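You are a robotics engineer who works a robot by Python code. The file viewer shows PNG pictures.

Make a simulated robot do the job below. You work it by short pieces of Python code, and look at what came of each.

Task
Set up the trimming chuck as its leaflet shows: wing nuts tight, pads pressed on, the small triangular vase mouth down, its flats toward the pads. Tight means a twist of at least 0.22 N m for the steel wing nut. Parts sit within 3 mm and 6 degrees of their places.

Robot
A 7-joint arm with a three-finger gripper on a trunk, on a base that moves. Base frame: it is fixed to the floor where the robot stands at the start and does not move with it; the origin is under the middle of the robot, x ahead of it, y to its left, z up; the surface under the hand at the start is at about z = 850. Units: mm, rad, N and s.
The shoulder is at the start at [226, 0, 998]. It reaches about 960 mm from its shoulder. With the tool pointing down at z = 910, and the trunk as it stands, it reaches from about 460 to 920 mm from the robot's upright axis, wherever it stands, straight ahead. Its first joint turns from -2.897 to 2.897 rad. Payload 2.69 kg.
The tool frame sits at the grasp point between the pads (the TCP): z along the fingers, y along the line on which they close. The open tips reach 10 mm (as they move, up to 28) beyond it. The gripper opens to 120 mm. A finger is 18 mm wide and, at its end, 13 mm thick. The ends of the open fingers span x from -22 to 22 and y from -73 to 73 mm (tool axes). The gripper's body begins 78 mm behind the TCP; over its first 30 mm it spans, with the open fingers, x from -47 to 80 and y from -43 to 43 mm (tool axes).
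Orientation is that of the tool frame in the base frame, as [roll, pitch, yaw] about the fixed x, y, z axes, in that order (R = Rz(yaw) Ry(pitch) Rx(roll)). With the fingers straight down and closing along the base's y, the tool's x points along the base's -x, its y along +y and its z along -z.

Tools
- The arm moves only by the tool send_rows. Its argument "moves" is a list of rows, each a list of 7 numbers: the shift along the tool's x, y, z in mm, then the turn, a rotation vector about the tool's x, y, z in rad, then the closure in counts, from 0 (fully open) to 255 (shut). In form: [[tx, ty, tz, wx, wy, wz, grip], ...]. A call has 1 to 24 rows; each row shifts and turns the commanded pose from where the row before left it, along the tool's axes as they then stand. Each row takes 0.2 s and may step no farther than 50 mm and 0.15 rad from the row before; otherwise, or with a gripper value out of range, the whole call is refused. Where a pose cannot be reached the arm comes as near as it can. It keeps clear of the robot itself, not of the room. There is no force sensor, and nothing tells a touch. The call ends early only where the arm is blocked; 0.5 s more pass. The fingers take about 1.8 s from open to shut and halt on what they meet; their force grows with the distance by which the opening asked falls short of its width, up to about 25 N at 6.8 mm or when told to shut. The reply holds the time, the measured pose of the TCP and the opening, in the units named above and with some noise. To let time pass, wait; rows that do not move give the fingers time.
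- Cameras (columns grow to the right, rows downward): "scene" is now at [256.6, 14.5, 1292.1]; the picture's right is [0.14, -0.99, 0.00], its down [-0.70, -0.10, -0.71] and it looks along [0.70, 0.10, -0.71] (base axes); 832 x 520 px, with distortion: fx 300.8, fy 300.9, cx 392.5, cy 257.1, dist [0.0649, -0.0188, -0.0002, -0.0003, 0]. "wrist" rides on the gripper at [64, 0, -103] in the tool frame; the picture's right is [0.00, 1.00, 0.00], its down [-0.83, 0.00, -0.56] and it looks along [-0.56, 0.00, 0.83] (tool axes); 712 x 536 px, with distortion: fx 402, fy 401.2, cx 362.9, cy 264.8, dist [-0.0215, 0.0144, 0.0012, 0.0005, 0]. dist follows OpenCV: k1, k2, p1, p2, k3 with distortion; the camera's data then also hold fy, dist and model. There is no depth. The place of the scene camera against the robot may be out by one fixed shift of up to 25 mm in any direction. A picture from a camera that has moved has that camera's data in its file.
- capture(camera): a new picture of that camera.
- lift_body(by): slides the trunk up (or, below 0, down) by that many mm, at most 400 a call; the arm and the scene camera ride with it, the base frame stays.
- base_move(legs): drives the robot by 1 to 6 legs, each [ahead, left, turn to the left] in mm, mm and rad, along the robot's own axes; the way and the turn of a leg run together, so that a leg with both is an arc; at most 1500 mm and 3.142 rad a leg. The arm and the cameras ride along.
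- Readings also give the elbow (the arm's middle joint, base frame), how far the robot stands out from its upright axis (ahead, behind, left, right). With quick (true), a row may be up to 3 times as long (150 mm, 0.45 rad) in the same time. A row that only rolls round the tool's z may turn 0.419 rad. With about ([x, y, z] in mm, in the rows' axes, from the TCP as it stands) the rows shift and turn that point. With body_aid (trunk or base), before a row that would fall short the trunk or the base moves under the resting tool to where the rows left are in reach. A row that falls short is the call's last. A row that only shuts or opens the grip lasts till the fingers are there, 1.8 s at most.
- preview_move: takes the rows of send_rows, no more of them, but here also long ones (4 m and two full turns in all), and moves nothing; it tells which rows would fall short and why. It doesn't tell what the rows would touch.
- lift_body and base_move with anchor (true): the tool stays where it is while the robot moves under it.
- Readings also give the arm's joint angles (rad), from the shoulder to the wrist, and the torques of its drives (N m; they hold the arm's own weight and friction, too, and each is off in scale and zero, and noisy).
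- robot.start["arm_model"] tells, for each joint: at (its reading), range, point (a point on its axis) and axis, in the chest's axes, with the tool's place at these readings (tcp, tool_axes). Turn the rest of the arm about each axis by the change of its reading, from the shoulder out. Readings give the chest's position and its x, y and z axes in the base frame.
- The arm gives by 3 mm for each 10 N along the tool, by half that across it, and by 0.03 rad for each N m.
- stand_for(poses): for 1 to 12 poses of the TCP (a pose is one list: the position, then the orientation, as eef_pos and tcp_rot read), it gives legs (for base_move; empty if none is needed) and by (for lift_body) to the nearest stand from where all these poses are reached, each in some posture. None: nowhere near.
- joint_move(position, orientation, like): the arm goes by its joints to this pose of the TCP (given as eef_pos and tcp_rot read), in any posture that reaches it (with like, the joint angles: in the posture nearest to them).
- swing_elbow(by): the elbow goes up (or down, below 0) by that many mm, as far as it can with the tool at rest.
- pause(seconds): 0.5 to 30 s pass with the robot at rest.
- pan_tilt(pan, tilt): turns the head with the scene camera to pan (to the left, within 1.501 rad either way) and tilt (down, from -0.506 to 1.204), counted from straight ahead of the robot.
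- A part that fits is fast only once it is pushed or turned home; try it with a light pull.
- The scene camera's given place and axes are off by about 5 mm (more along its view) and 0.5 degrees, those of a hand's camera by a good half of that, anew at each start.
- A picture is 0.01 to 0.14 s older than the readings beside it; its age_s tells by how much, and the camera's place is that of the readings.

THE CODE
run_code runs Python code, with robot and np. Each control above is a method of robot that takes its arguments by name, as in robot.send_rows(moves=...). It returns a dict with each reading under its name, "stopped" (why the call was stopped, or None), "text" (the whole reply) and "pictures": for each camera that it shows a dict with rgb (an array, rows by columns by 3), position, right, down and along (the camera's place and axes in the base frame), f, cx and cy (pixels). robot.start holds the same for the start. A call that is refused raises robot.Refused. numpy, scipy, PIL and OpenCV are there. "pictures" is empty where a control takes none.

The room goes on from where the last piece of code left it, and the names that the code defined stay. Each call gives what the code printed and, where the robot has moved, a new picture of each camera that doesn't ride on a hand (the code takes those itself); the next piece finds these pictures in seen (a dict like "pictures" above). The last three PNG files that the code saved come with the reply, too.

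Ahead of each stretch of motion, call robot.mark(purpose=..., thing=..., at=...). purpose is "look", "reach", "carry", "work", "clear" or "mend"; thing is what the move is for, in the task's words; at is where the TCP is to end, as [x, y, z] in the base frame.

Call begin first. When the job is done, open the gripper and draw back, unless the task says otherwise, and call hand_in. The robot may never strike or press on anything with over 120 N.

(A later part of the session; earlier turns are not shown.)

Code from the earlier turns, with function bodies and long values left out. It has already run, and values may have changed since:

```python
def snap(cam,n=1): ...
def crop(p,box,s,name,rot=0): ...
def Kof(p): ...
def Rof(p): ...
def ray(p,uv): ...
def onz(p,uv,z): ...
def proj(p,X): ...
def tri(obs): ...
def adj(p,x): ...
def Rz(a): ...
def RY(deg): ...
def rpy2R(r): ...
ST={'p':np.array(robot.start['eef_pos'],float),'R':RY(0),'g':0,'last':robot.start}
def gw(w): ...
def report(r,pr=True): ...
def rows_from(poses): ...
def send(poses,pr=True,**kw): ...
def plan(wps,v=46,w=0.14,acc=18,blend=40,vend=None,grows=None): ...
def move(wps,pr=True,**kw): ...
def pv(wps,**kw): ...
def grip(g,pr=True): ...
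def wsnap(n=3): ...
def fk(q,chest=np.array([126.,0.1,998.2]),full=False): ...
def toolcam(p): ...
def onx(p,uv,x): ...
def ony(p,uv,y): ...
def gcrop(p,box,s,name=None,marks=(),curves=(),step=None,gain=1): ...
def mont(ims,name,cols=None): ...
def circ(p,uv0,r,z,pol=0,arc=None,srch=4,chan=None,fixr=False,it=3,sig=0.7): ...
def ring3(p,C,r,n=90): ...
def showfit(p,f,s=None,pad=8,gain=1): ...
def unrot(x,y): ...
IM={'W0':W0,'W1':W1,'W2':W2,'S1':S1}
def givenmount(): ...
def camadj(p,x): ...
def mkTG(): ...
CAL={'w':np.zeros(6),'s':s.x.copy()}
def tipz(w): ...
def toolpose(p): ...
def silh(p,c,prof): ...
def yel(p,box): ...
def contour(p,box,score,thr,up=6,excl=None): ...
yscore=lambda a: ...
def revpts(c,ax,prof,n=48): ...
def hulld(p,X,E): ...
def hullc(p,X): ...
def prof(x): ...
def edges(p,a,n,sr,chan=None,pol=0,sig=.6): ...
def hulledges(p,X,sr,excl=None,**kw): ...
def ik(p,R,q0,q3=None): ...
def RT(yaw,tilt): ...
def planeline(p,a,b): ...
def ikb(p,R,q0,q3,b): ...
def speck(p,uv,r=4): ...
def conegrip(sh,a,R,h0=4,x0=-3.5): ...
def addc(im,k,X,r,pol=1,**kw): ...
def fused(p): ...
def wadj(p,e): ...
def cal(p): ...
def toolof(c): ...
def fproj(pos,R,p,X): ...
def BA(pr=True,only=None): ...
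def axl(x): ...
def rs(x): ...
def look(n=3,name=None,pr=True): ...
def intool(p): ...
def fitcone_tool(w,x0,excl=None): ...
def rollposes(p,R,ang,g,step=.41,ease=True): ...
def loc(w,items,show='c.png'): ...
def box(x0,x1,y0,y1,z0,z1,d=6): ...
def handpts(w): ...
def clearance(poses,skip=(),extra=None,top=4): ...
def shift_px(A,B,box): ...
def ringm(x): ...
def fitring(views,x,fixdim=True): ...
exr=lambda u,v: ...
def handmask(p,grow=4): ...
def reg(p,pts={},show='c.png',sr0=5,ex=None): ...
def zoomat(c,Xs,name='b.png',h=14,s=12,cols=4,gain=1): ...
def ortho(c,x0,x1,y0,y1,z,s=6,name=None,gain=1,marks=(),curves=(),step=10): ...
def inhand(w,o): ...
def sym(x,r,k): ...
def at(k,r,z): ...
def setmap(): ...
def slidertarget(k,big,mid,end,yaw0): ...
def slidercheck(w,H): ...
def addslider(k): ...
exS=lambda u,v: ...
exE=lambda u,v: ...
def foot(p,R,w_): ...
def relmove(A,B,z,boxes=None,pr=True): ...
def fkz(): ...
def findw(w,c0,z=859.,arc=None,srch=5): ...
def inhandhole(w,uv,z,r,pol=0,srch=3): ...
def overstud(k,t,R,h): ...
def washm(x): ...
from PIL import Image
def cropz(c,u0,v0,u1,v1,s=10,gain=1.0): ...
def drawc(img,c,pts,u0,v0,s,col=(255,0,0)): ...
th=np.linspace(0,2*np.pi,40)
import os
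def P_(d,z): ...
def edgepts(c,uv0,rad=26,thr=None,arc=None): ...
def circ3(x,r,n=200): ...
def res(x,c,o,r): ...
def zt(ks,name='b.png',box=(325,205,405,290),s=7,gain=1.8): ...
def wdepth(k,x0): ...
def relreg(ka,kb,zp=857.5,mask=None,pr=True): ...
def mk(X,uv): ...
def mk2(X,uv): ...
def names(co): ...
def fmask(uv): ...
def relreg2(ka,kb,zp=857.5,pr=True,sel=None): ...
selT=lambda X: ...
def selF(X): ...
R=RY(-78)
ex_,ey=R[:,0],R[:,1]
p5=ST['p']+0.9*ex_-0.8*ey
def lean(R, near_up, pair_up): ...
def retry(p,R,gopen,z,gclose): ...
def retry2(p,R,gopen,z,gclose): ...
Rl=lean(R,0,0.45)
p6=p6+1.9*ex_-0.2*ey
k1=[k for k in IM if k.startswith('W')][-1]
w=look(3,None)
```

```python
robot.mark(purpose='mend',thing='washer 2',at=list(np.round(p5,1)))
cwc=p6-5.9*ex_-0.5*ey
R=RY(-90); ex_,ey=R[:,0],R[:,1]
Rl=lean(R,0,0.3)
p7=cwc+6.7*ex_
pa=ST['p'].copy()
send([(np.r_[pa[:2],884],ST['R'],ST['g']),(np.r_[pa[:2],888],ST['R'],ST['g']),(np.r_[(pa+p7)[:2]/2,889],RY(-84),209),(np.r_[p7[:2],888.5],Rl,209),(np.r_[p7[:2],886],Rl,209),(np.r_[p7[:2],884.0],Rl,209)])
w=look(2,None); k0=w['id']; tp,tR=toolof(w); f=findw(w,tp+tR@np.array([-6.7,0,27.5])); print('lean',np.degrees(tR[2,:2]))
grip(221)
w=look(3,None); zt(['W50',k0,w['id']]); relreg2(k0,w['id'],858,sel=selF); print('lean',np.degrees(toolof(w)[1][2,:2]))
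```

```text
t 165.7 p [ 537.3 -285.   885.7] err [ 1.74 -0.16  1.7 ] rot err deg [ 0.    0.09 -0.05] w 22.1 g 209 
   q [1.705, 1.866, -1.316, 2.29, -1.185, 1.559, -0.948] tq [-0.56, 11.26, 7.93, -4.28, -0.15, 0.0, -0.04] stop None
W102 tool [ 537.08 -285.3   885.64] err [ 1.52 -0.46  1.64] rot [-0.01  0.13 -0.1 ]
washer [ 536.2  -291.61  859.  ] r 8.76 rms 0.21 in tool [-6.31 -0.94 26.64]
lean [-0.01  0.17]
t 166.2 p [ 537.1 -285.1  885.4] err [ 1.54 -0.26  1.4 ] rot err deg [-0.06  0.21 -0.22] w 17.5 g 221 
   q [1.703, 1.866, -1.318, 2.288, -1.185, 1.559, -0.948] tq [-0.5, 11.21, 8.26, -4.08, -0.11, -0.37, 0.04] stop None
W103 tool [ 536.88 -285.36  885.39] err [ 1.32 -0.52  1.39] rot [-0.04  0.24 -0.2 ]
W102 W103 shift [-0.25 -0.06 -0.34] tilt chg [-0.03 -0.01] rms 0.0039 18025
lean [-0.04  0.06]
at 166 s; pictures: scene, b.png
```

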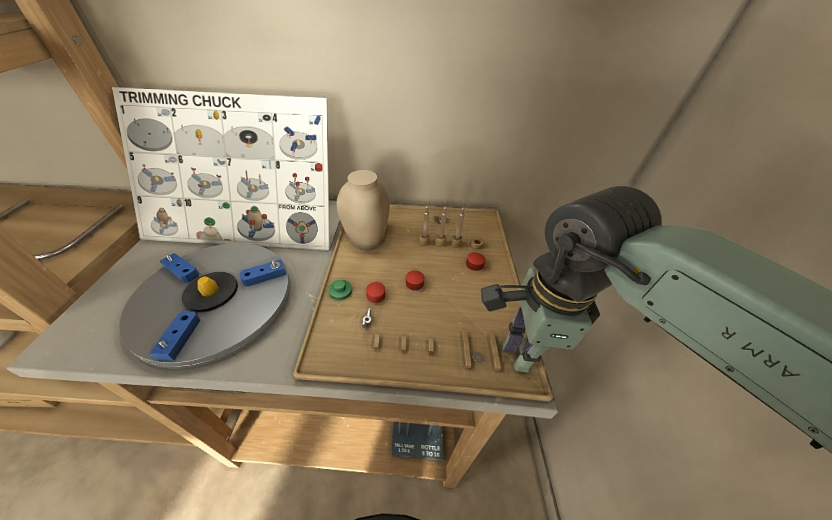

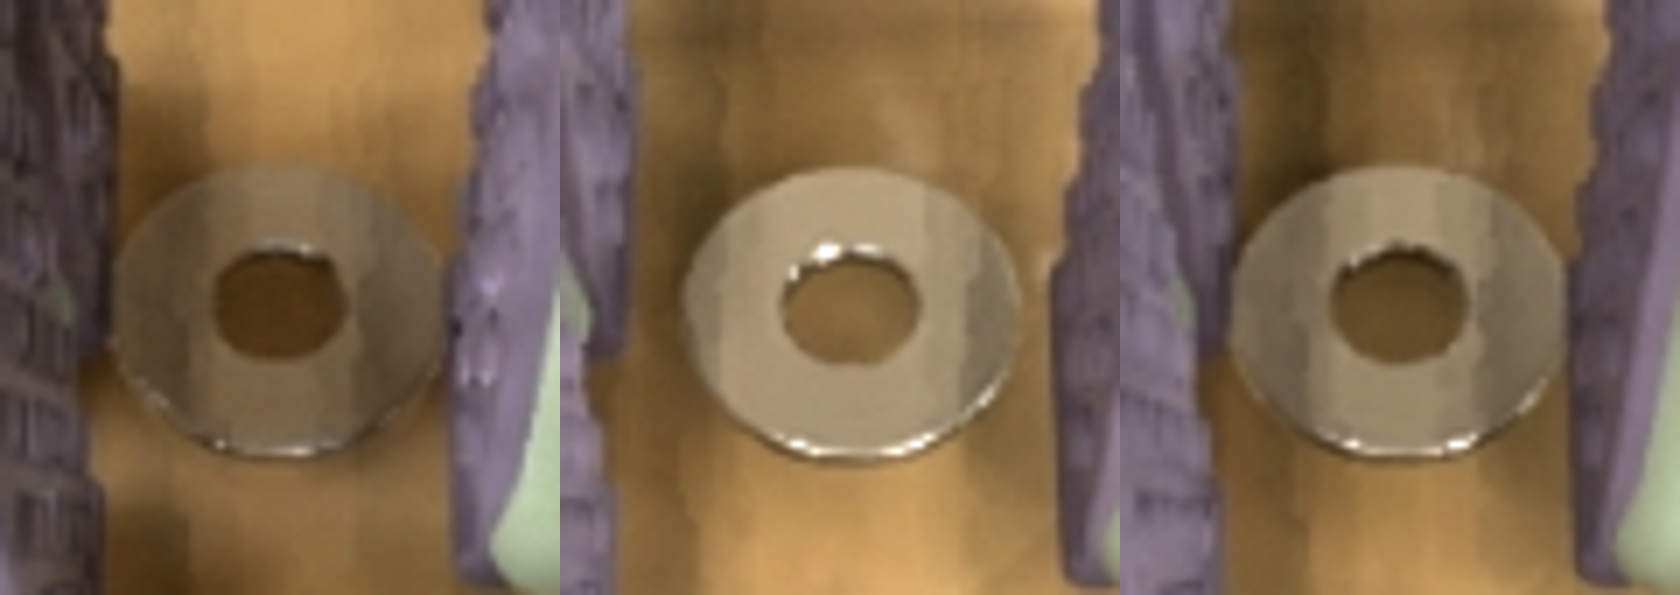

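```python
robot.mark(purpose='carry',thing='washer 2',at=[535.6,-284.8,896])
send([(np.r_[p7[:2],885.6],Rl,221),(np.r_[p7[:2],888.5],Rl,221),(np.r_[p7[:2],895],Rl,221)])
w=look(3,None); zt(['W51','W103',w['id']])
print(inhandhole(w,(364.5,245.6),27.2,3.4))
```

```text
t 167.1 p [ 536.  -284.7  896.7] err [0.44 0.14 1.7 ] rot err deg [-0.06  0.15 -0.1 ] w 17.5 g 221 
   q [1.707, 1.876, -1.292, 2.279, -1.162, 1.573, -0.953] tq [-0.13, 11.57, 8.69, -4.94, 0.01, -0.02, 0.01] stop None
W104 tool [ 535.95 -284.84  896.64] err [0.4  0.   1.64] rot [-0.08  0.08 -0.1 ]
{'c': array([ -6.9 ,   0.21, -27.2 ]), 'r': np.float64(3.576940270562539), 'uv': array([364.44, 246.11]), 'E': array([[364.47, 237.61],
       [363.77, 237.63],
       [363.08, 237.7 ],
       [362.4 , 237.8 ],
       [361.76, 238.04],
       [361.15, 238.31],
       [360.48, 238.44],
       [359.86, 238.7 ],
       [359.27, 239.  ],
       [358.7 , 239.32],
       [358.03, 239.54],
       [357.51, 239.95],
       [357.11, 240.44],
       [356.59, 240.84],
       [356.36, 241.43],
       [356.  , 241.92],
       [355.69, 242.44],
       [355.6 , 243.04],
       [355.48, 243.6 ],
       [355.4 , 244.17],
       [355.17, 244.7 ],
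       [355.08, 245.25],
       [354.94, 245.81],
       [354.95, 246.38],
       [354.9 , 246.95],
       [355.1 , 247.5 ],
       [355.25, 248.05],
       [355.44, 248.59],
       [355.48, 249.18],
       [355.67, 249.75],
       [355.99, 250.26],
       [356.27, 250.79],
       [356.59, 251.32],
       [356.96, 251.83],
       [357.45, 252.26],
       [358.04, 252.59],
       [358.58, 252.95],
       [359.16, 253.28],
       [359.76, 253.58],
       [360.33, 253.92],
       [360.9 , 254.33],
       [361.61, 254.43],
       [362.32, 254.48],
       [363.01, 254.58],
       [363.71, 254.55],
       [364.4 , 254.57],
       [365.06, 254.15],
       [365.63, 253.6 ],
       [366.22, 253.42],
       [366.81, 253.3 ],
       [367.4 , 253.14],
       [367.88, 252.78],
       [368.42, 252.57],
       [369.07, 252.48],
       [369.65, 252.28],
       [370.22, 252.03],
       [370.55, 251.55],
       [370.91, 251.12],
       [371.98, 251.17],
       [372.47, 250.76],
       [373.02, 250.36],
       [373.35, 249.84],
       [373.55, 249.27],
       [373.7 , 248.69],
       [373.89, 248.13],
       [373.95, 247.55],
       [374.05, 246.98],
       [374.01, 246.4 ],
       [374.02, 245.83],
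       [374.09, 245.25],
       [374.  , 244.67],
       [373.97, 244.08],
       [373.7 , 243.54],
       [373.57, 242.96],
       [373.3 , 242.42],
       [373.08, 241.85],
       [372.63, 241.39],
       [372.4 , 240.8 ],
       [371.8 , 240.46],
       [371.4 , 239.96],
       [370.89, 239.56],
       [370.34, 239.18],
       [369.83, 238.76],
       [369.22, 238.46],
       [368.54, 238.27],
       [367.93, 237.95],
       [367.26, 237.76],
       [366.55, 237.71],
       [365.85, 237.7 ],
       [365.16, 237.64]]), 'rms': np.float64(0.13673027028506016), 'curve': array([[364.48, 237.62],
       [363.78, 237.64],
       [363.08, 237.7 ],
       [362.39, 237.81],
       [361.71, 237.96],
       [361.04, 238.15],
       [360.4 , 238.37],
       [359.77, 238.64],
       [359.17, 238.95],
       [358.59, 239.29],
       [358.05, 239.66],
       [357.53, 240.07],
       [357.06, 240.51],
       [356.62, 240.97],
       [356.22, 241.46],
       [355.86, 241.97],
       [355.55, 242.5 ],
       [355.28, 243.05],
       [355.06, 243.62],
       [354.88, 244.19],
       [354.76, 244.77],
       [354.68, 245.36],
       [354.65, 245.95],
       [354.67, 246.55],
       [354.73, 247.13],
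       [354.85, 247.71],
       [355.01, 248.29],
       [355.22, 248.85],
       [355.48, 249.39],
       [355.78, 249.92],
       [356.12, 250.43],
       [356.5 , 250.92],
       [356.92, 251.38],
       [357.38, 251.82],
       [357.87, 252.23],
       [358.39, 252.6 ],
       [358.95, 252.95],
       [359.52, 253.26],
       [360.13, 253.53],
       [360.75, 253.77],
       [361.39, 253.97],
       [362.05, 254.13],
       [362.71, 254.25],
       [363.39, 254.33],
       [364.07, 254.37],
       [364.75, 254.37],
       [365.43, 254.34],
       [366.11, 254.25],
       [366.78, 254.13],
       [367.43, 253.97],
       [368.08, 253.78],
       [368.7 , 253.54],
       [369.31, 253.27],
       [369.89, 252.96],
       [370.44, 252.61],
       [370.97, 252.24],
       [371.46, 251.83],
       [371.92, 251.4 ],
       [372.35, 250.94],
       [372.73, 250.45],
       [373.08, 249.94],
       [373.38, 249.41],
       [373.64, 248.87],
       [373.86, 248.31],
       [374.02, 247.73],
       [374.14, 247.15],
       [374.22, 246.57],
       [374.24, 245.97],
       [374.21, 245.38],
       [374.14, 244.79],
       [374.02, 244.21],
       [373.85, 243.64],
       [373.63, 243.07],
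       [373.37, 242.52],
       [373.06, 241.99],
       [372.7 , 241.48],
       [372.31, 240.99],
       [371.87, 240.52],
       [371.4 , 240.08],
       [370.89, 239.68],
       [370.35, 239.3 ],
       [369.77, 238.96],
       [369.17, 238.65],
       [368.55, 238.38],
       [367.9 , 238.15],
       [367.24, 237.96],
       [366.56, 237.81],
       [365.87, 237.71],
       [365.18, 237.64],
       [364.48, 237.62]]), 't': array([-6.9 , -0.21, 27.2 ]), 'q': {'position': array([68.96,  0.85, 98.64]), 'right': array([ 0., -1., -0.]), 'down': array([-0.83, -0.  ,  0.56]), 'along': array([-0.56, -0.  , -0.83]), 'f': 402.0, 'cx': 362.9, 'cy': 264.8, 'fy': 401.2, 'dist': array([-0.02,  0.01,  0.  ,  0.  ,  0.  ]), 'model': 'radial', 'age_s': 0.049, 'rgb': array([[[123, 103,  77],
        [123, 104,  77],
        [123, 104,  77],
        ...,
        [141, 114,  74],
        [141, 113,  74],
        [140, 113,  73]],

       [[123, 103,  77],
        [123, 103,  77],
        [125, 105,  78],
        ...,
        [140, 113,  73],
        [140, 112,  73],
        [140, 112,  73]],

       [[124, 103,  77],
        [124, 104,  78],
        [124, 105,  77],
        ...,
        [140, 113,  74],
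        [139, 112,  72],
        [138, 112,  72]],

       ...,

       [[142, 125,  98],
        [142, 125,  98],
        [142, 126,  99],
        ...,
        [ 91,  94,  74],
        [ 92,  94,  74],
        [ 92,  93,  74]],

       [[142, 125,  98],
        [142, 126,  99],
        [142, 126,  98],
        ...,
        [ 91,  93,  74],
        [ 91,  93,  73],
        [ 91,  93,  73]],

       [[143, 125,  99],
        [142, 126,  98],
        [143, 127,  99],
        ...,
        [ 91,  93,  73],
        [ 90,  91,  72],
        [ 89,  90,  71]]], shape=(536, 712, 3), dtype=uint8), 'read': {'stopped': None, 'taken': ''}, 'tp': array([ 536. , -284.7,  896.7]), 'tR': array([[ 0.,  1.,  0.],
       [ 1., -0., -0.],
       [-0.,  0., -1.]]), 'w': 17.5, 'cp': array([ 535.56, -284.84,  895.  ]), 'cR': array([[-0.  ,  1.  ,  0.01],
       [ 1.  ,  0.  ,  0.  ],
       [ 0.  ,  0.01, -1.  ]]), 'id': 'W104'}}
at 167 s; pictures: scene, b.png
```

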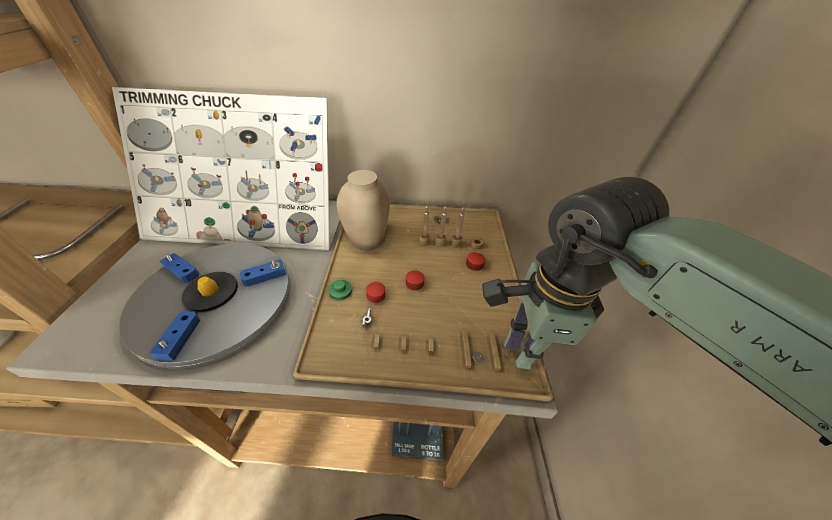

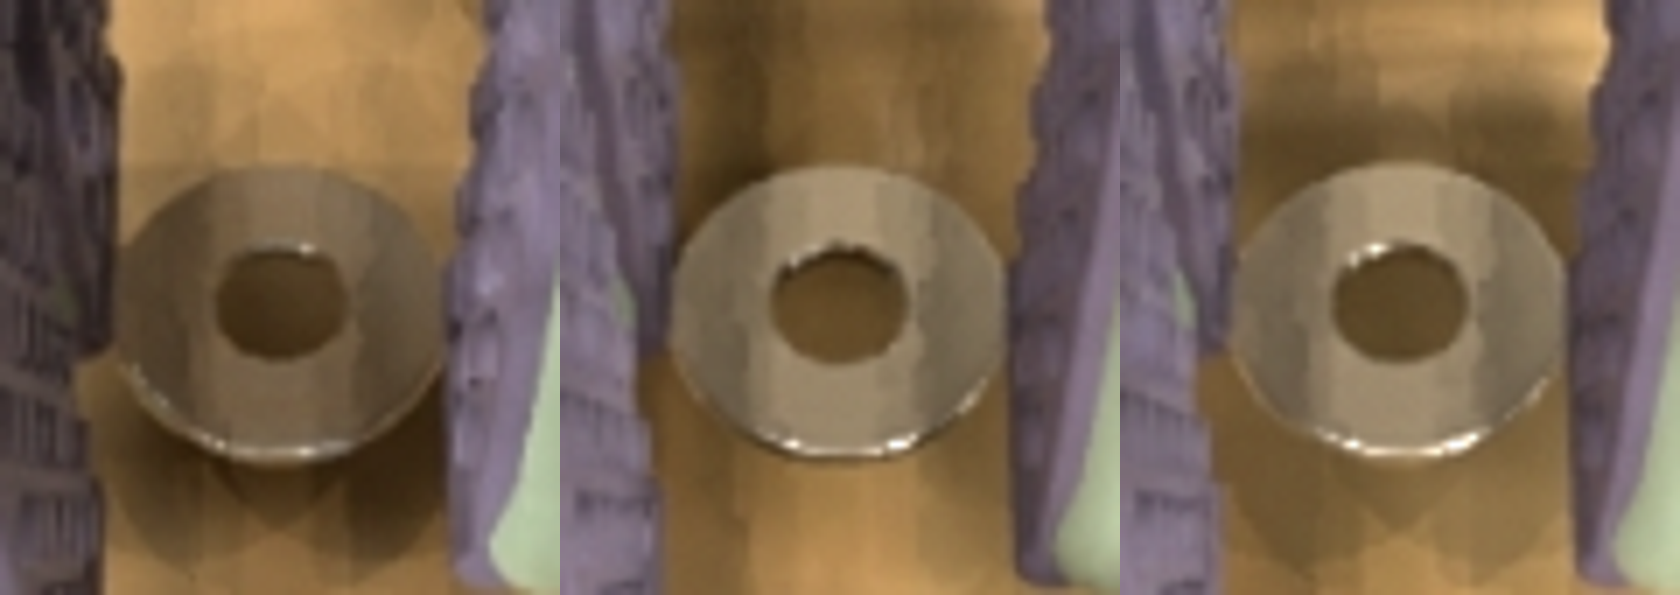

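```python
tW=np.array([-6.9,-0.21,27.2])
R=RY(-90)
tg=overstud('L',tW,R,22)-np.array([.9,.4,1]); print(tg, CAL['X']['studL'])
robot.mark(purpose='carry',thing='washer 2',at=list(np.round(tg-[0,0,30],1)))
pa=ST['p'].copy()
wps=[(np.r_[pa[:2]+[3,15],945],R,None),([600,150,958],R,None),(np.r_[tg[:2]-[2,15],958],R,None),(tg,R,None)]
ps=plan(wps,v=42,acc=12,blend=25); clearance(ps,skip=('tray',)); pv(wps,v=42,acc=12,blend=25)
send(ps)
w=look(3,'a.png'); f=inhandhole(w,(364.5,246),27.2,3.4); print(f['t'],f['r'],f['rms'])
```

```text
[636.03 365.64 948.35] [636.72 359.14 900.15]
clear: [('studL', 21.1), ('cone', 26.4), ('slL3', 32.2), ('slL4', 32.2)]
20 rows; every row is in reach
t 171.5 p [636.2 366.2 951.6] err [0.17 0.56 3.25] rot err deg [ 0.06  0.03 -0.1 ] w 17.5 g 221 
   q [-0.346, 1.918, -1.597, 1.031, -1.255, 1.724, -0.173] tq [0.38, 21.21, 8.5, -3.0, -0.18, -0.15, 0.13] stop None
W105 tool [636.35 366.23 951.04] err [0.32 0.59 2.69] rot [ 0.07  0.04 -0.09]
[-6.95 -0.17 27.2 ] 3.689838439413358 0.006593236798035657
at 172 s; pictures: scene, a.png
```

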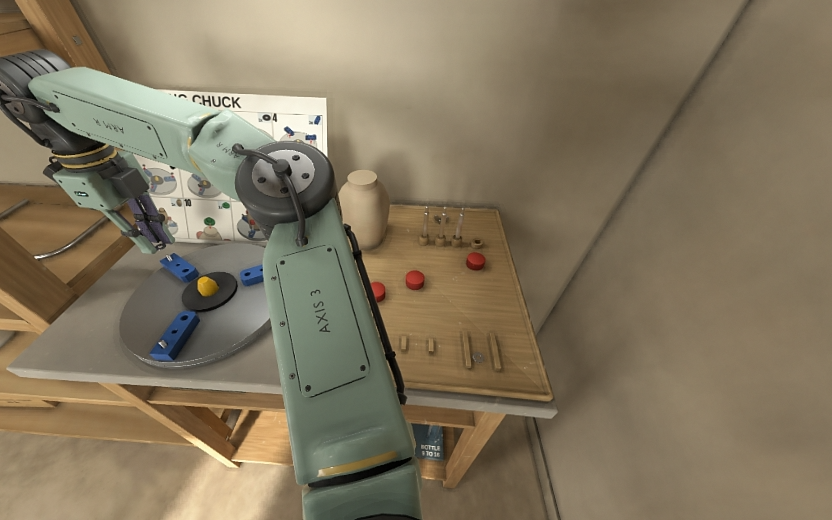

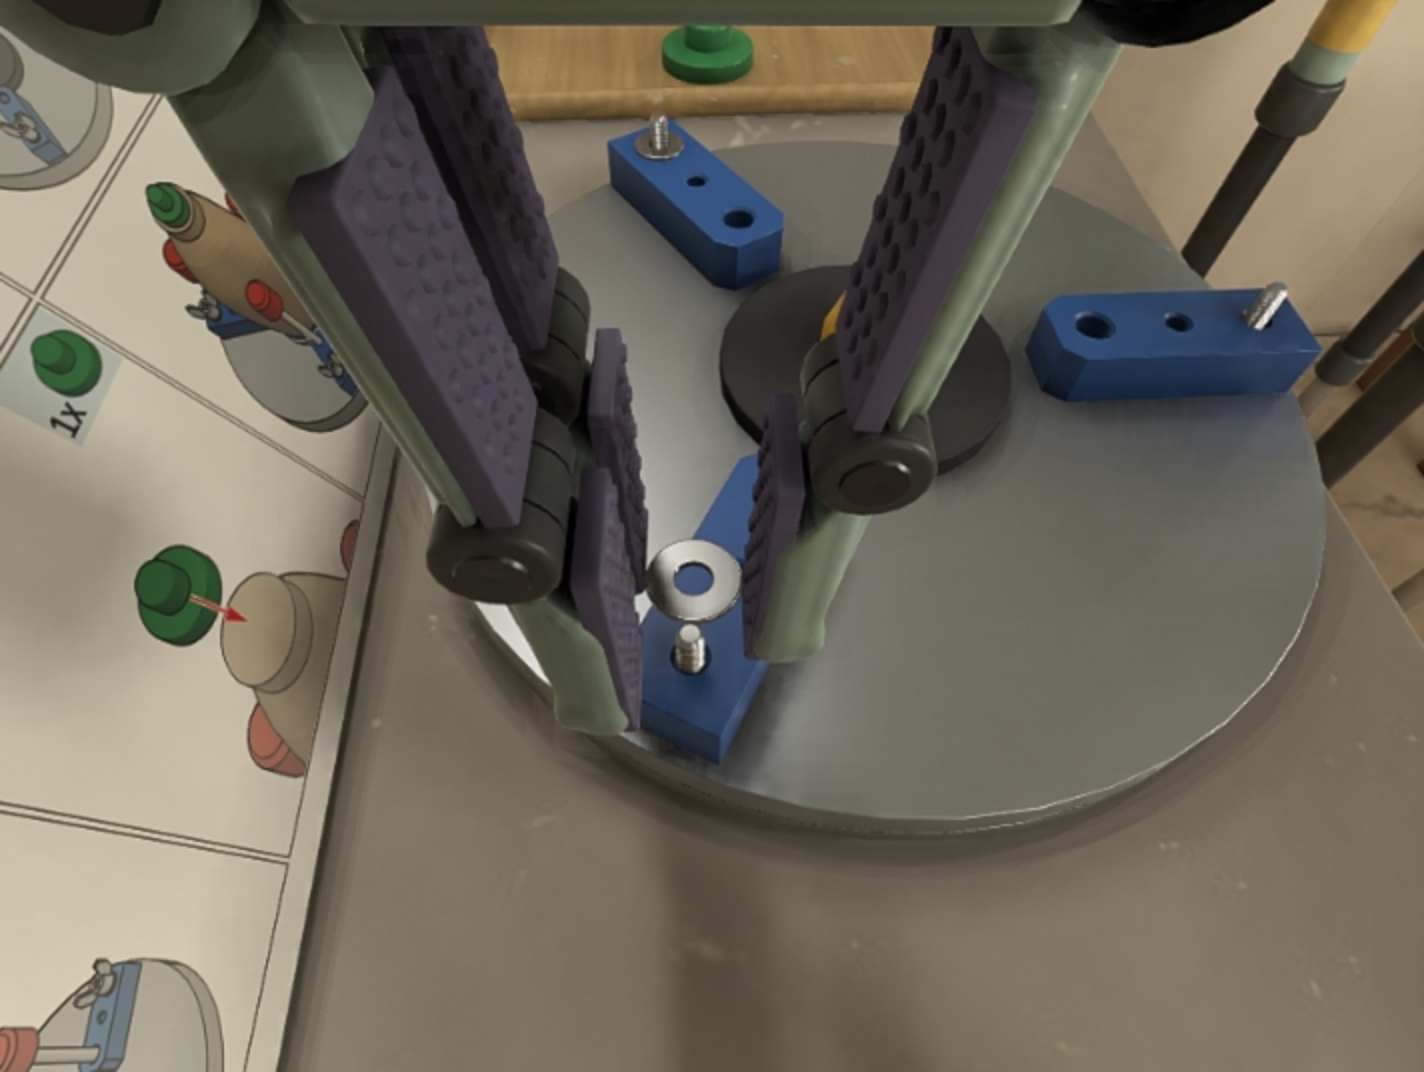

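```python
print(ST['last']['elbow'])
def studtop(w,k,show='b.png'):
    X=np.array(CAL['X']['stud'+k]); f=circ(w,X,2.0,X[2],srch=4)
    tp,tR=toolof(w); t=(np.array(f['c'])-tp)@tR
    print('stud',np.round(f['c'],2),'r %.2f rms %.2f'%(f['r'],f['rms']),'uv',np.round(f['uv'],1),'in tool',np.round(t,2))
    u,v=int(f['uv'][0]),int(f['uv'][1]); im=cropz(w,u-30,v-30,u+30,v+45,12,1.0); drawc(im,w,np.array(f['c'])+f['r']*np.c_[np.cos(th),np.sin(th),0*th],u-30,v-30,12); Image.fromarray(im[::-1,::-1]).save(show)
    return t,f
t,f=studtop(w,'L')
```

```text
[542.1, 23.1, 1120.6]
stud [636.99 358.39 900.15] r 2.01 rms 0.09 uv [366.4 218.8] in tool [-7.91  0.69 50.88]
at 172 s; pictures: b.png
```

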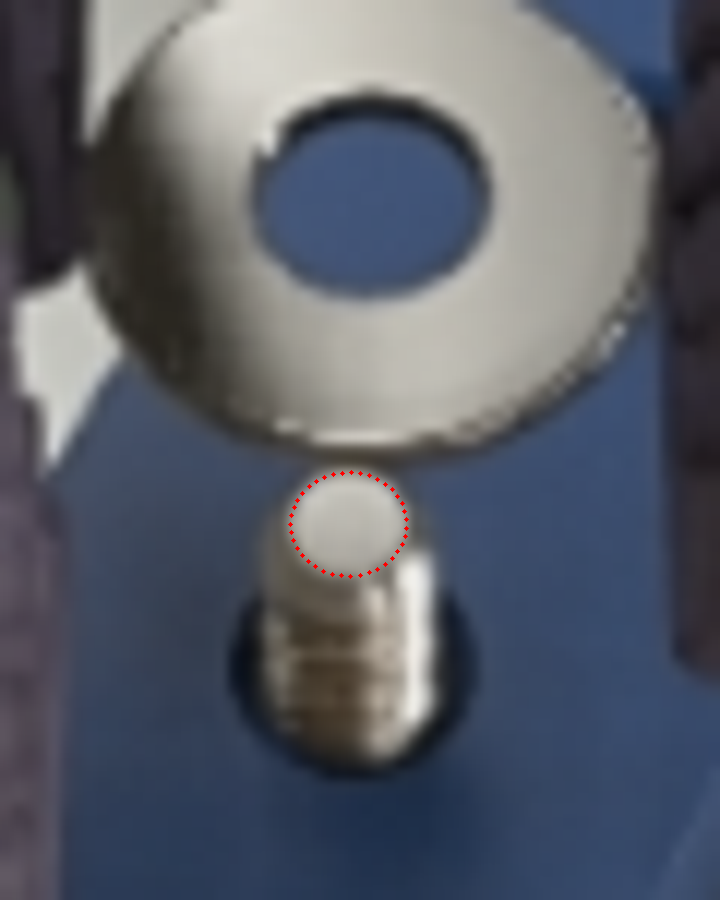

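```python
d=R@np.array([-0.8,0.85,20.0]); p8=ST['p']+d
robot.mark(purpose='carry',thing='washer 2',at=list(np.round(p8-[0,0,12],1)))
move([(p8,R,None)],v=14)
w=look(3,None); t,f=studtop(w,'L'); zt(['W53',w['id']],'c.png',gain=1.2)
```

```text
t 172.4 p [637.9 364.9 930.5] err [1.02 0.06 2.15] rot err deg [ 0.17 -0.03 -0.16] w 17.5 g 221 
   q [-0.325, 1.894, -1.607, 1.075, -1.267, 1.689, -0.155] tq [0.07, 20.61, 8.83, -3.16, -0.11, -0.17, 0.11] stop None
W106 tool [637.15 364.82 930.36] err [ 0.28 -0.02  2.01] rot [ 0.15 -0.   -0.18]
stud [637.01 358.31 900.15] r 1.85 rms 0.11 uv [364.6 241.3] in tool [-6.6  -0.13 30.19]
at 172 s; pictures: scene, b.png, c.png
```

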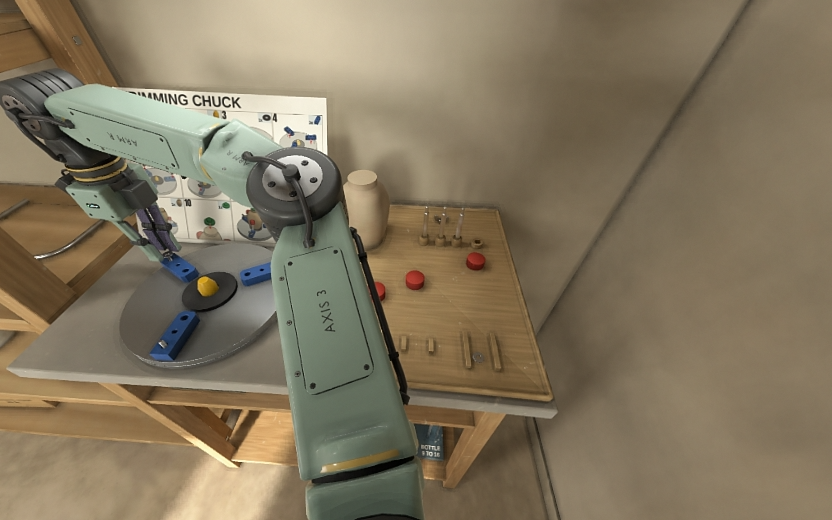

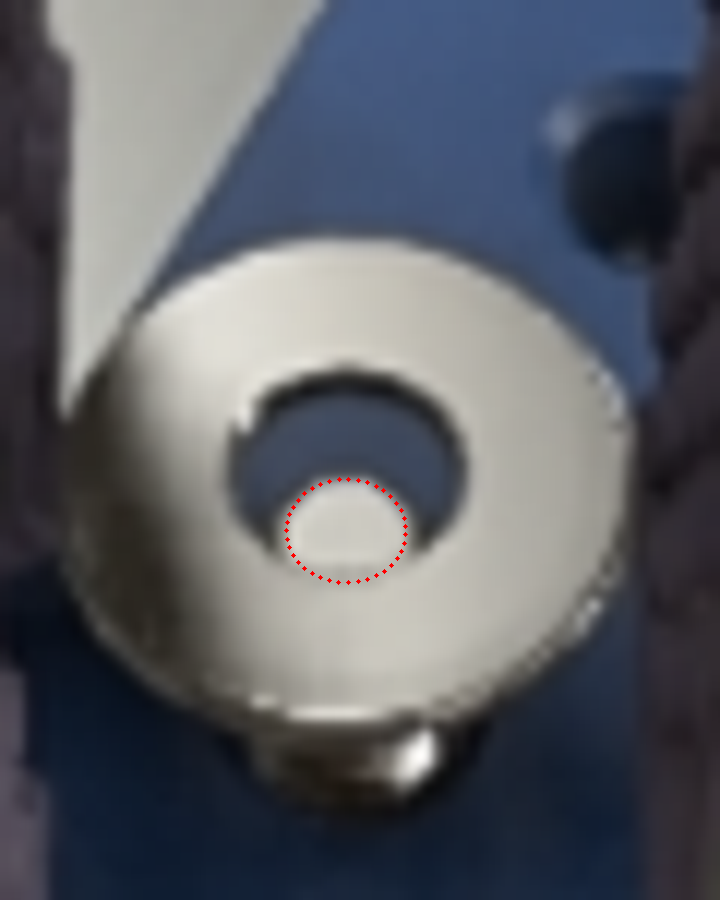

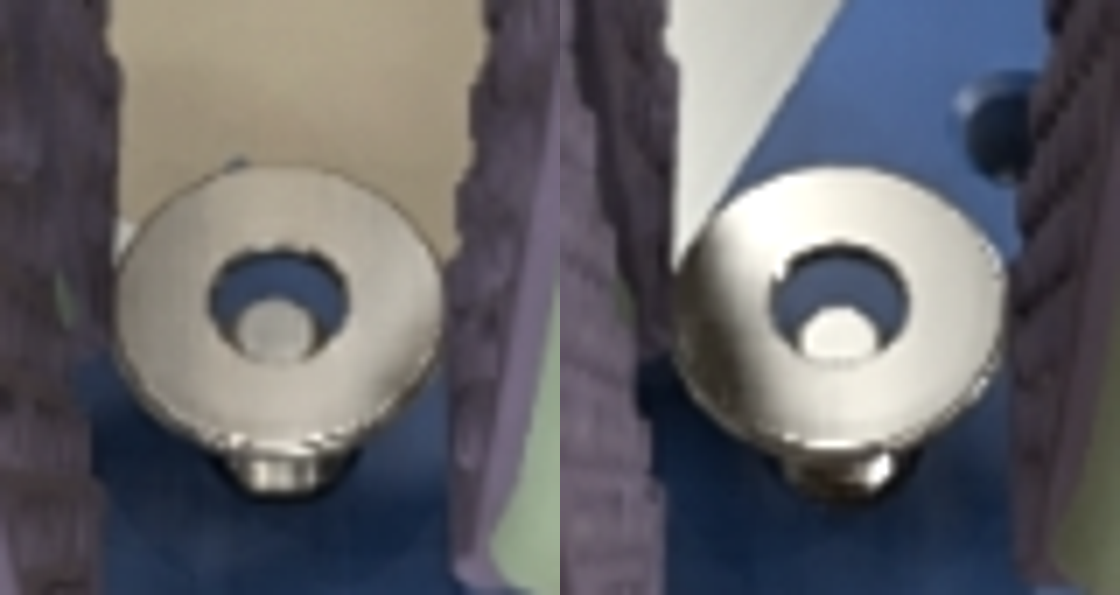

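```python
p9=ST['p']+R@np.array([0.5,0,0])
send([(p9+[0,0,-1.2],R,221),(p9+[0,0,-4],R,221),(p9+[0,0,-8.5],R,221),(p9+[0,0,-11.8],R,221)])
w=look(2,None); zt(['W54',w['id']],'c.png',gain=1.2)
```

```text
t 173.5 p [637.9 366.  918.7] err [1.02 0.66 2.15] rot err deg [ 0.17 -0.03 -0.16] w 17.9 g 221 
   q [-0.319, 1.88, -1.614, 1.093, -1.276, 1.672, -0.148] tq [-0.12, 19.98, 8.31, -3.22, -0.16, -0.04, 0.01] stop None
W107 tool [637.52 365.5  918.4 ] err [0.64 0.16 1.85] rot [ 0.16 -0.   -0.13]
at 174 s; pictures: scene, c.png
```

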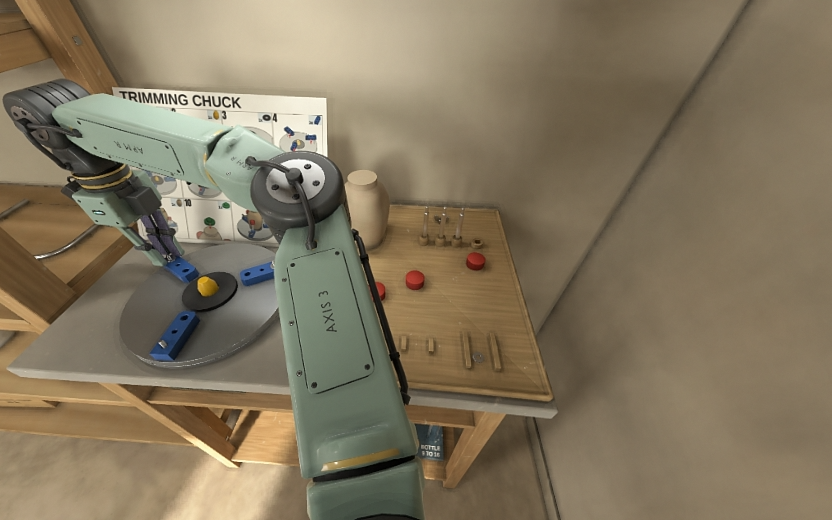

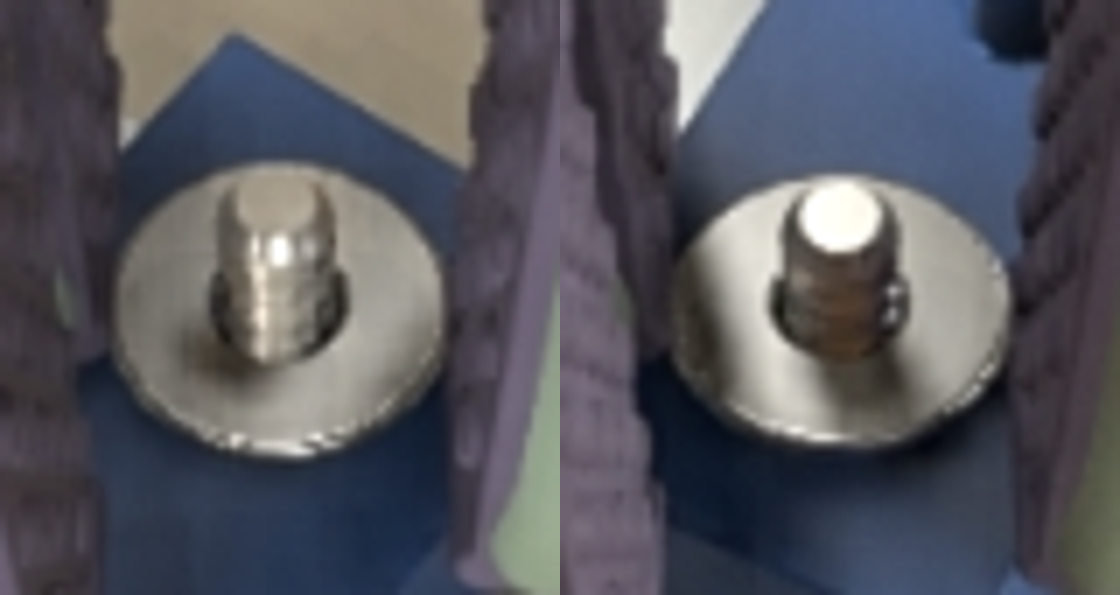

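```python
w=cal(IM['W78']); f=findw(w,np.array([530.3,-223,859]))
w=cal(IM['W62']); f=findw(w,np.array([530.3,-223,859]))
ims=[]
for k in ['W78','W62']:
    ortho(cal(IM[k]),495,600,-262,-190,865.5,s=9,name='t.png',gain=1.2,step=5); ims.append(np.array(Image.open('t.png')))
Image.fromarray(np.hstack(ims)).save('b.png'); os.remove('t.png')
print([round(tipz(x_),2) for x_ in (62,56,50,40,30,25,22,17.5)])
```

```text
washer [ 529.68 -223.49  859.  ] r 8.59 rms 0.14 in tool [55.99 33.54 35.67]
washer [ 530.24 -222.99  859.  ] r 8.52 rms 0.06 in tool [-10.14  52.11  28.37]
[np.float64(26.01), np.float64(26.69), np.float64(27.23), np.float64(27.81), np.float64(28.0), np.float64(27.95), np.float64(27.88), np.float64(27.7)]
at 174 s; pictures: b.png
```

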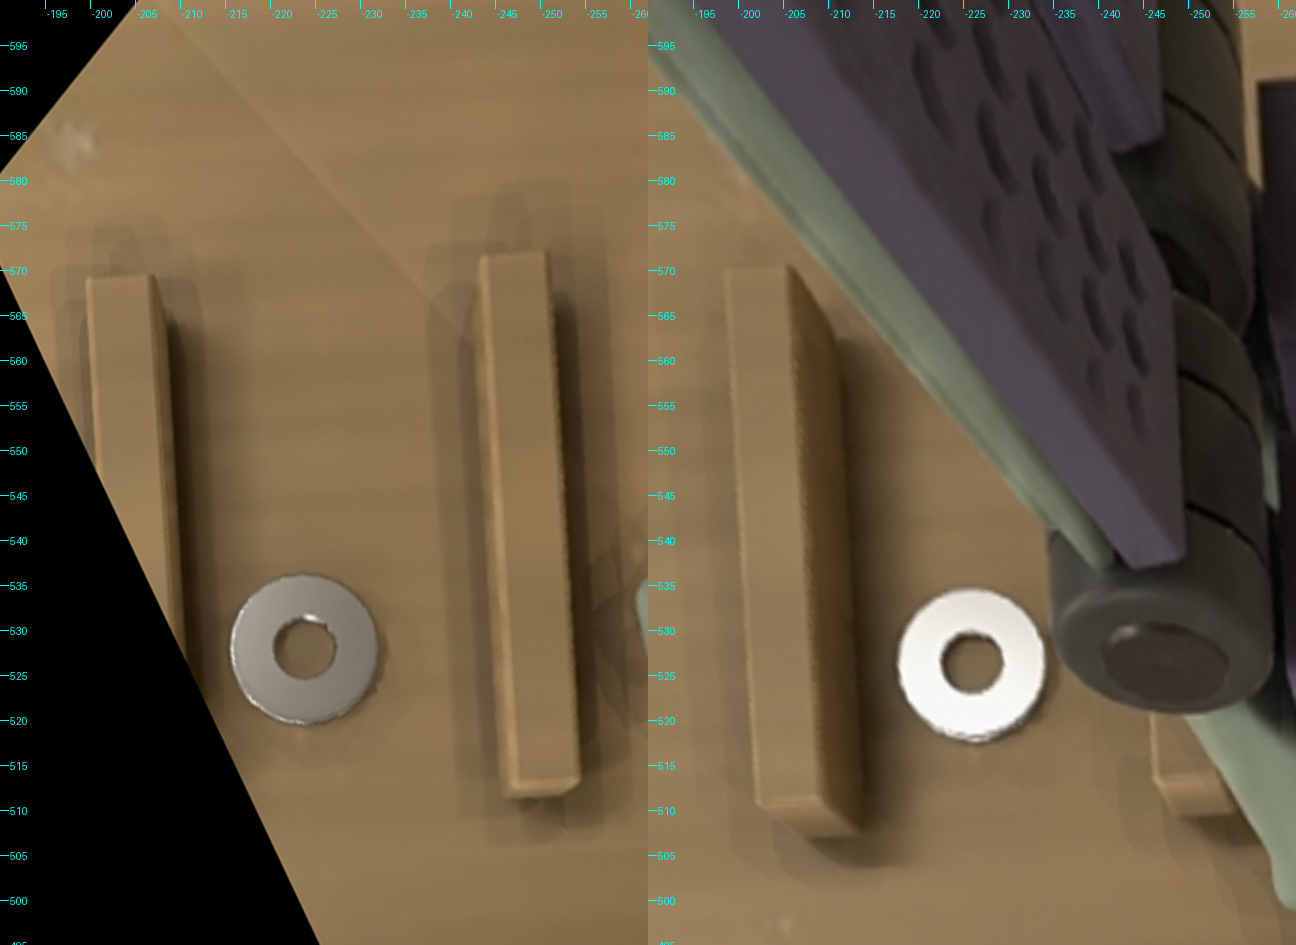

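```python
robot.mark(purpose='clear',thing='washer 2',at=list(np.round(ST['p']+[0,0,30],1)))
grip(gw(26),pr=False)
w=look(1,None); zt(['W107',w['id']],'c.png',gain=1.2)
R=RY(-102); ex_,ey=R[:,0],R[:,1]
wb=np.array([530,-223.2,0]); p0=wb-2*ex_+18*ey-np.array([1.3,.2,0])
robot.mark(purpose='reach',thing='washer 3',at=list(np.round(P_(0,883),1)))
pa=ST['p'].copy(); g59=gw(59.5)
wps=[(np.r_[pa[:2],950],None,None),([600,150,955],RY(-94),g59),(P_(0,935)+[3,25,0],R,g59),(P_(0,899),R,g59)]
ps=plan(wps,blend=25); clearance(ps[2:],skip=('tray',)); pv(wps,blend=25)
send(ps)
w=look(3,'a.png'); f=findw(w,wb+[0,0,859]); tp,tR=toolof(w)
ortho(w,495,600,-270,-190,861,s=10,name='b.png',gain=1.2,step=5,curves=[np.c_[q[:,:2],np.full(len(q),861.)] for q in foot(tp,tR,w['w'] if 'w' in w else 59.5)])
```

```text
W108 tool [637.69 365.38 918.3 ] err [0.82 0.05 1.75] rot [ 0.1   0.   -0.14]
clear: [('cone', 20.9), ('studR', 27.8), ('slL0', 35.1), ('slL1', 35.6)]
16 rows; every row is in reach
t 177.9 p [ 547.5 -228.5  900.9] err [1.61 0.6  1.9 ] rot err deg [ 0.05 -0.03 -0.08] w 58.5 g 129 
   q [1.511, 1.733, -1.213, 2.313, -1.206, 1.717, -0.504] tq [-0.22, 11.91, 8.41, -3.9, -0.06, 0.0, 0.13] stop None
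W109 tool [ 546.58 -229.03  900.61] err [0.69 0.07 1.61] rot [ 0.04 -0.03 -0.08]
washer [ 530.13 -223.28  859.  ] r 8.81 rms 0.2 in tool [  2.14 -17.3   41.61]
at 178 s; pictures: scene, c.png, a.png, b.png
```

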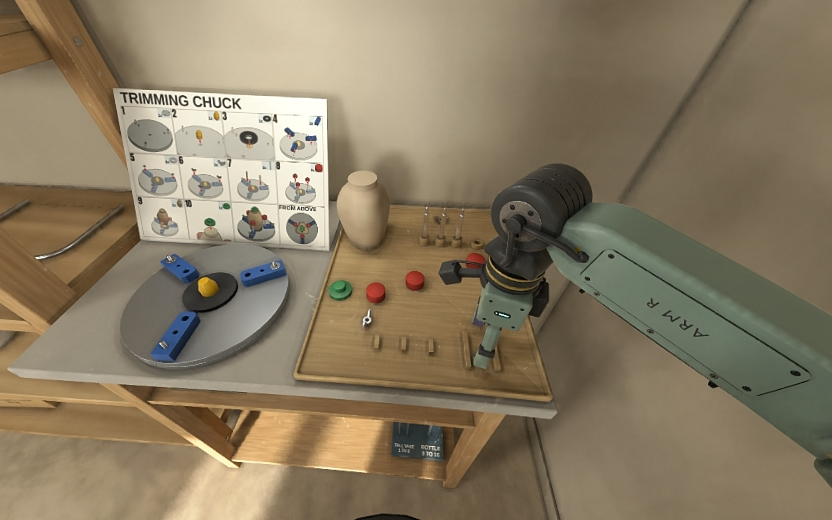

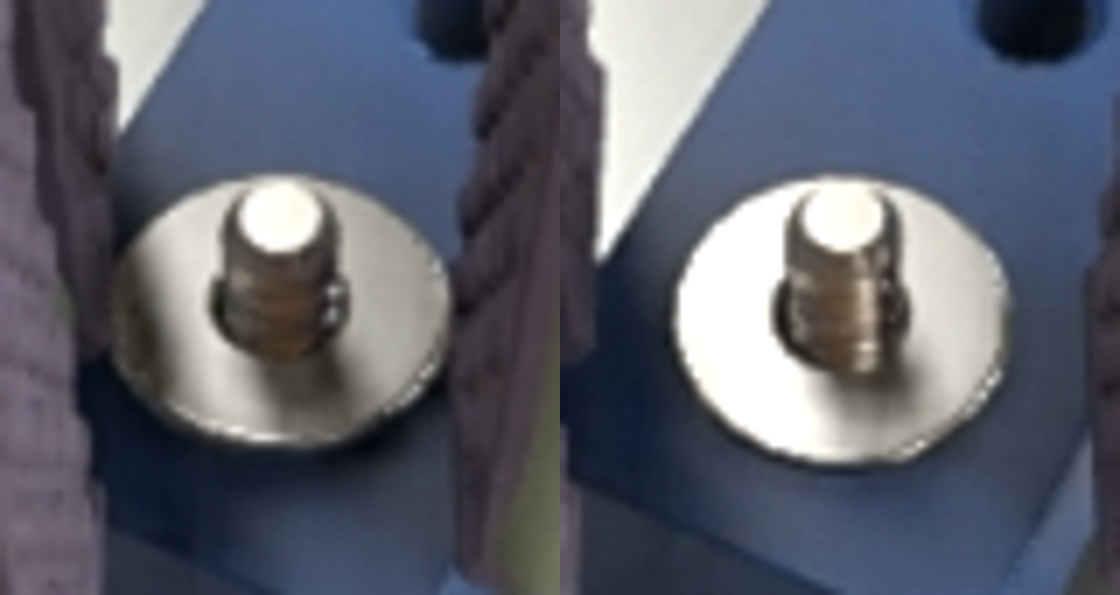

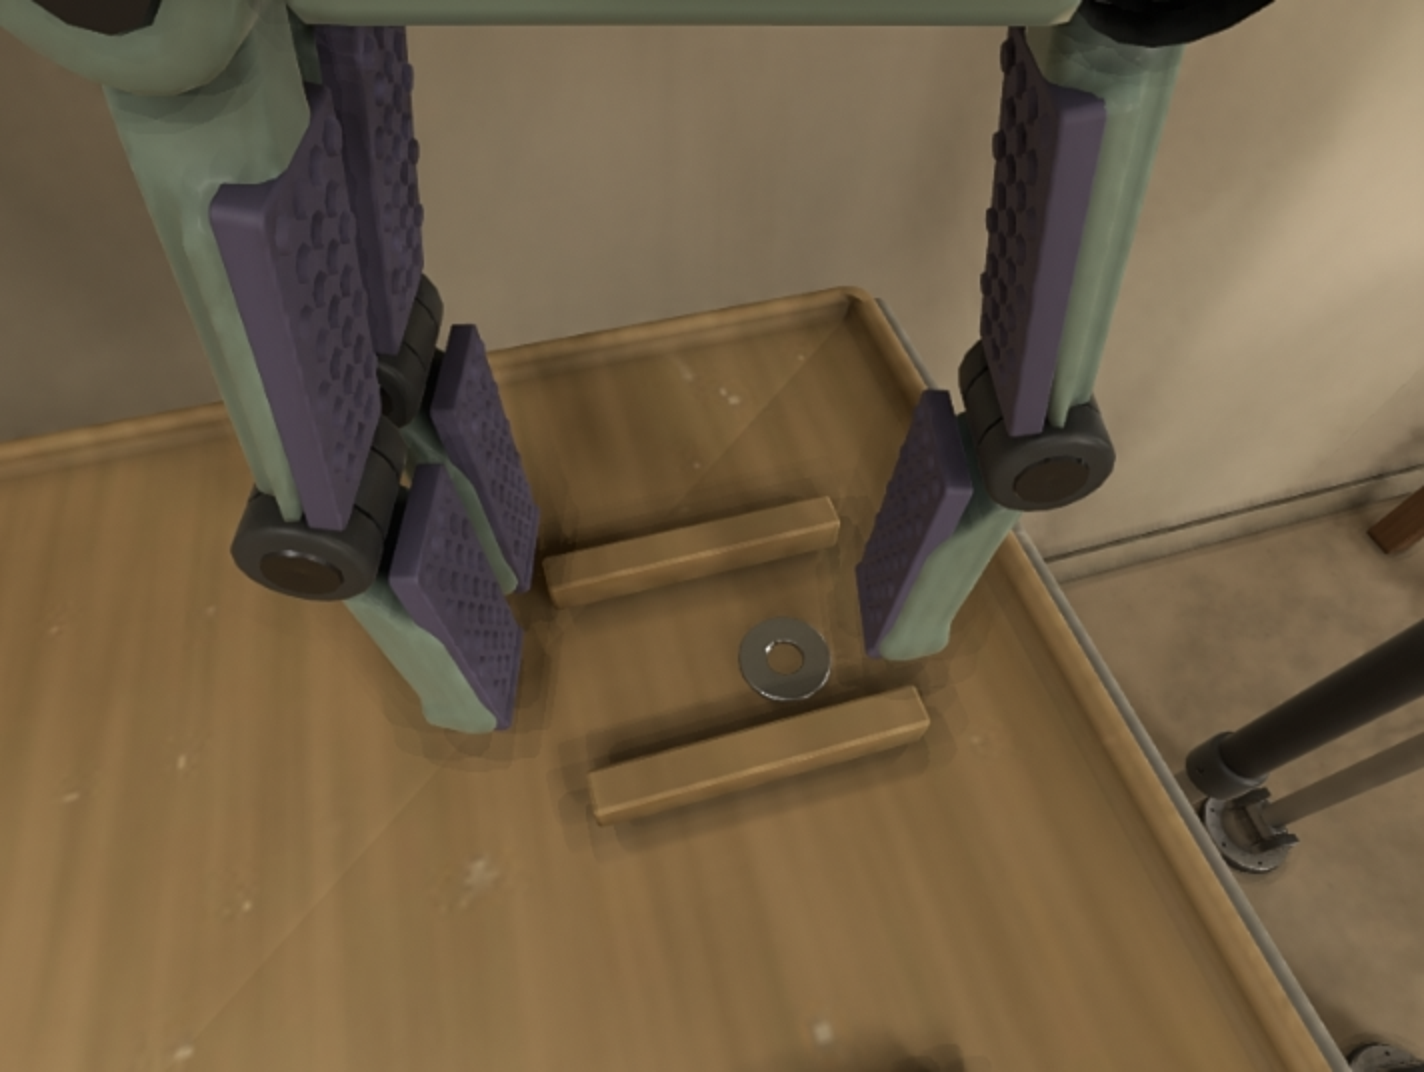

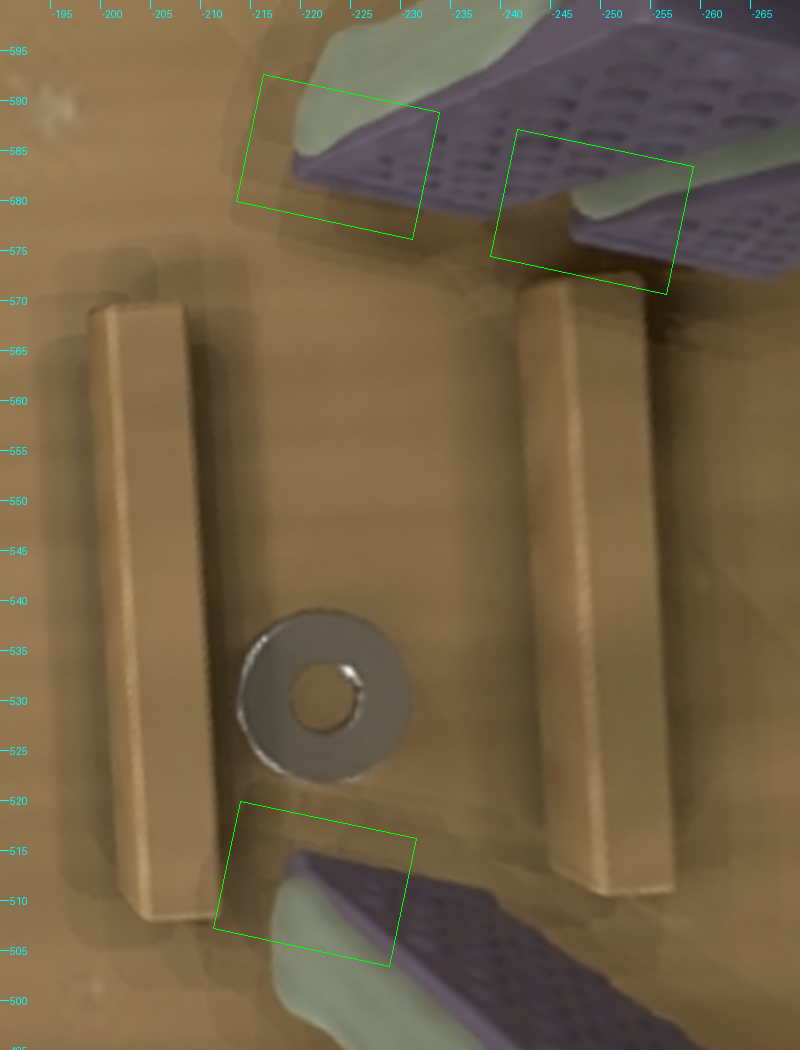

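```python
g62=gw(63)
p0=ST['p']+2.6*ey-1.0*ex_
robot.mark(purpose='reach',thing='washer 3',at=list(np.round(P_(0,883),1)))
send([(P_(0,896),R,g62),(P_(0,892),R,g62),(P_(0,886.5),R,g62),(P_(0,882.7),R,g62)])
w=look(2,None); f=findw(w,wb+[0,0,859]); print(tipz(ST['last']['gripper_width']))
tp,tR=toolof(w)
ortho(w,495,600,-270,-190,859,s=10,name='b.png',gain=1.2,step=5,curves=[np.c_[q[:,:2],np.full(len(q),859.)] for q in foot(tp,tR,ST['last']['gripper_width'])])
```

```text
t 179.0 p [ 550.1 -229.4  884.4] err [1.87 1.22 1.7 ] rot err deg [ 0.05 -0.03 -0.08] w 62.8 g 121 
   q [1.511, 1.714, -1.253, 2.321, -1.248, 1.698, -0.506] tq [-1.02, 11.45, 7.45, -3.49, -0.16, -0.15, 0.05] stop None
W110 tool [ 549.72 -230.5   884.85] err [1.49 0.11 2.15] rot [-0.   -0.07 -0.06]
washer [ 530.72 -223.02  859.  ] r 8.87 rms 0.2 in tool [  3.35 -20.17  25.83]
25.905383776840438
at 179 s; pictures: scene, b.png
```

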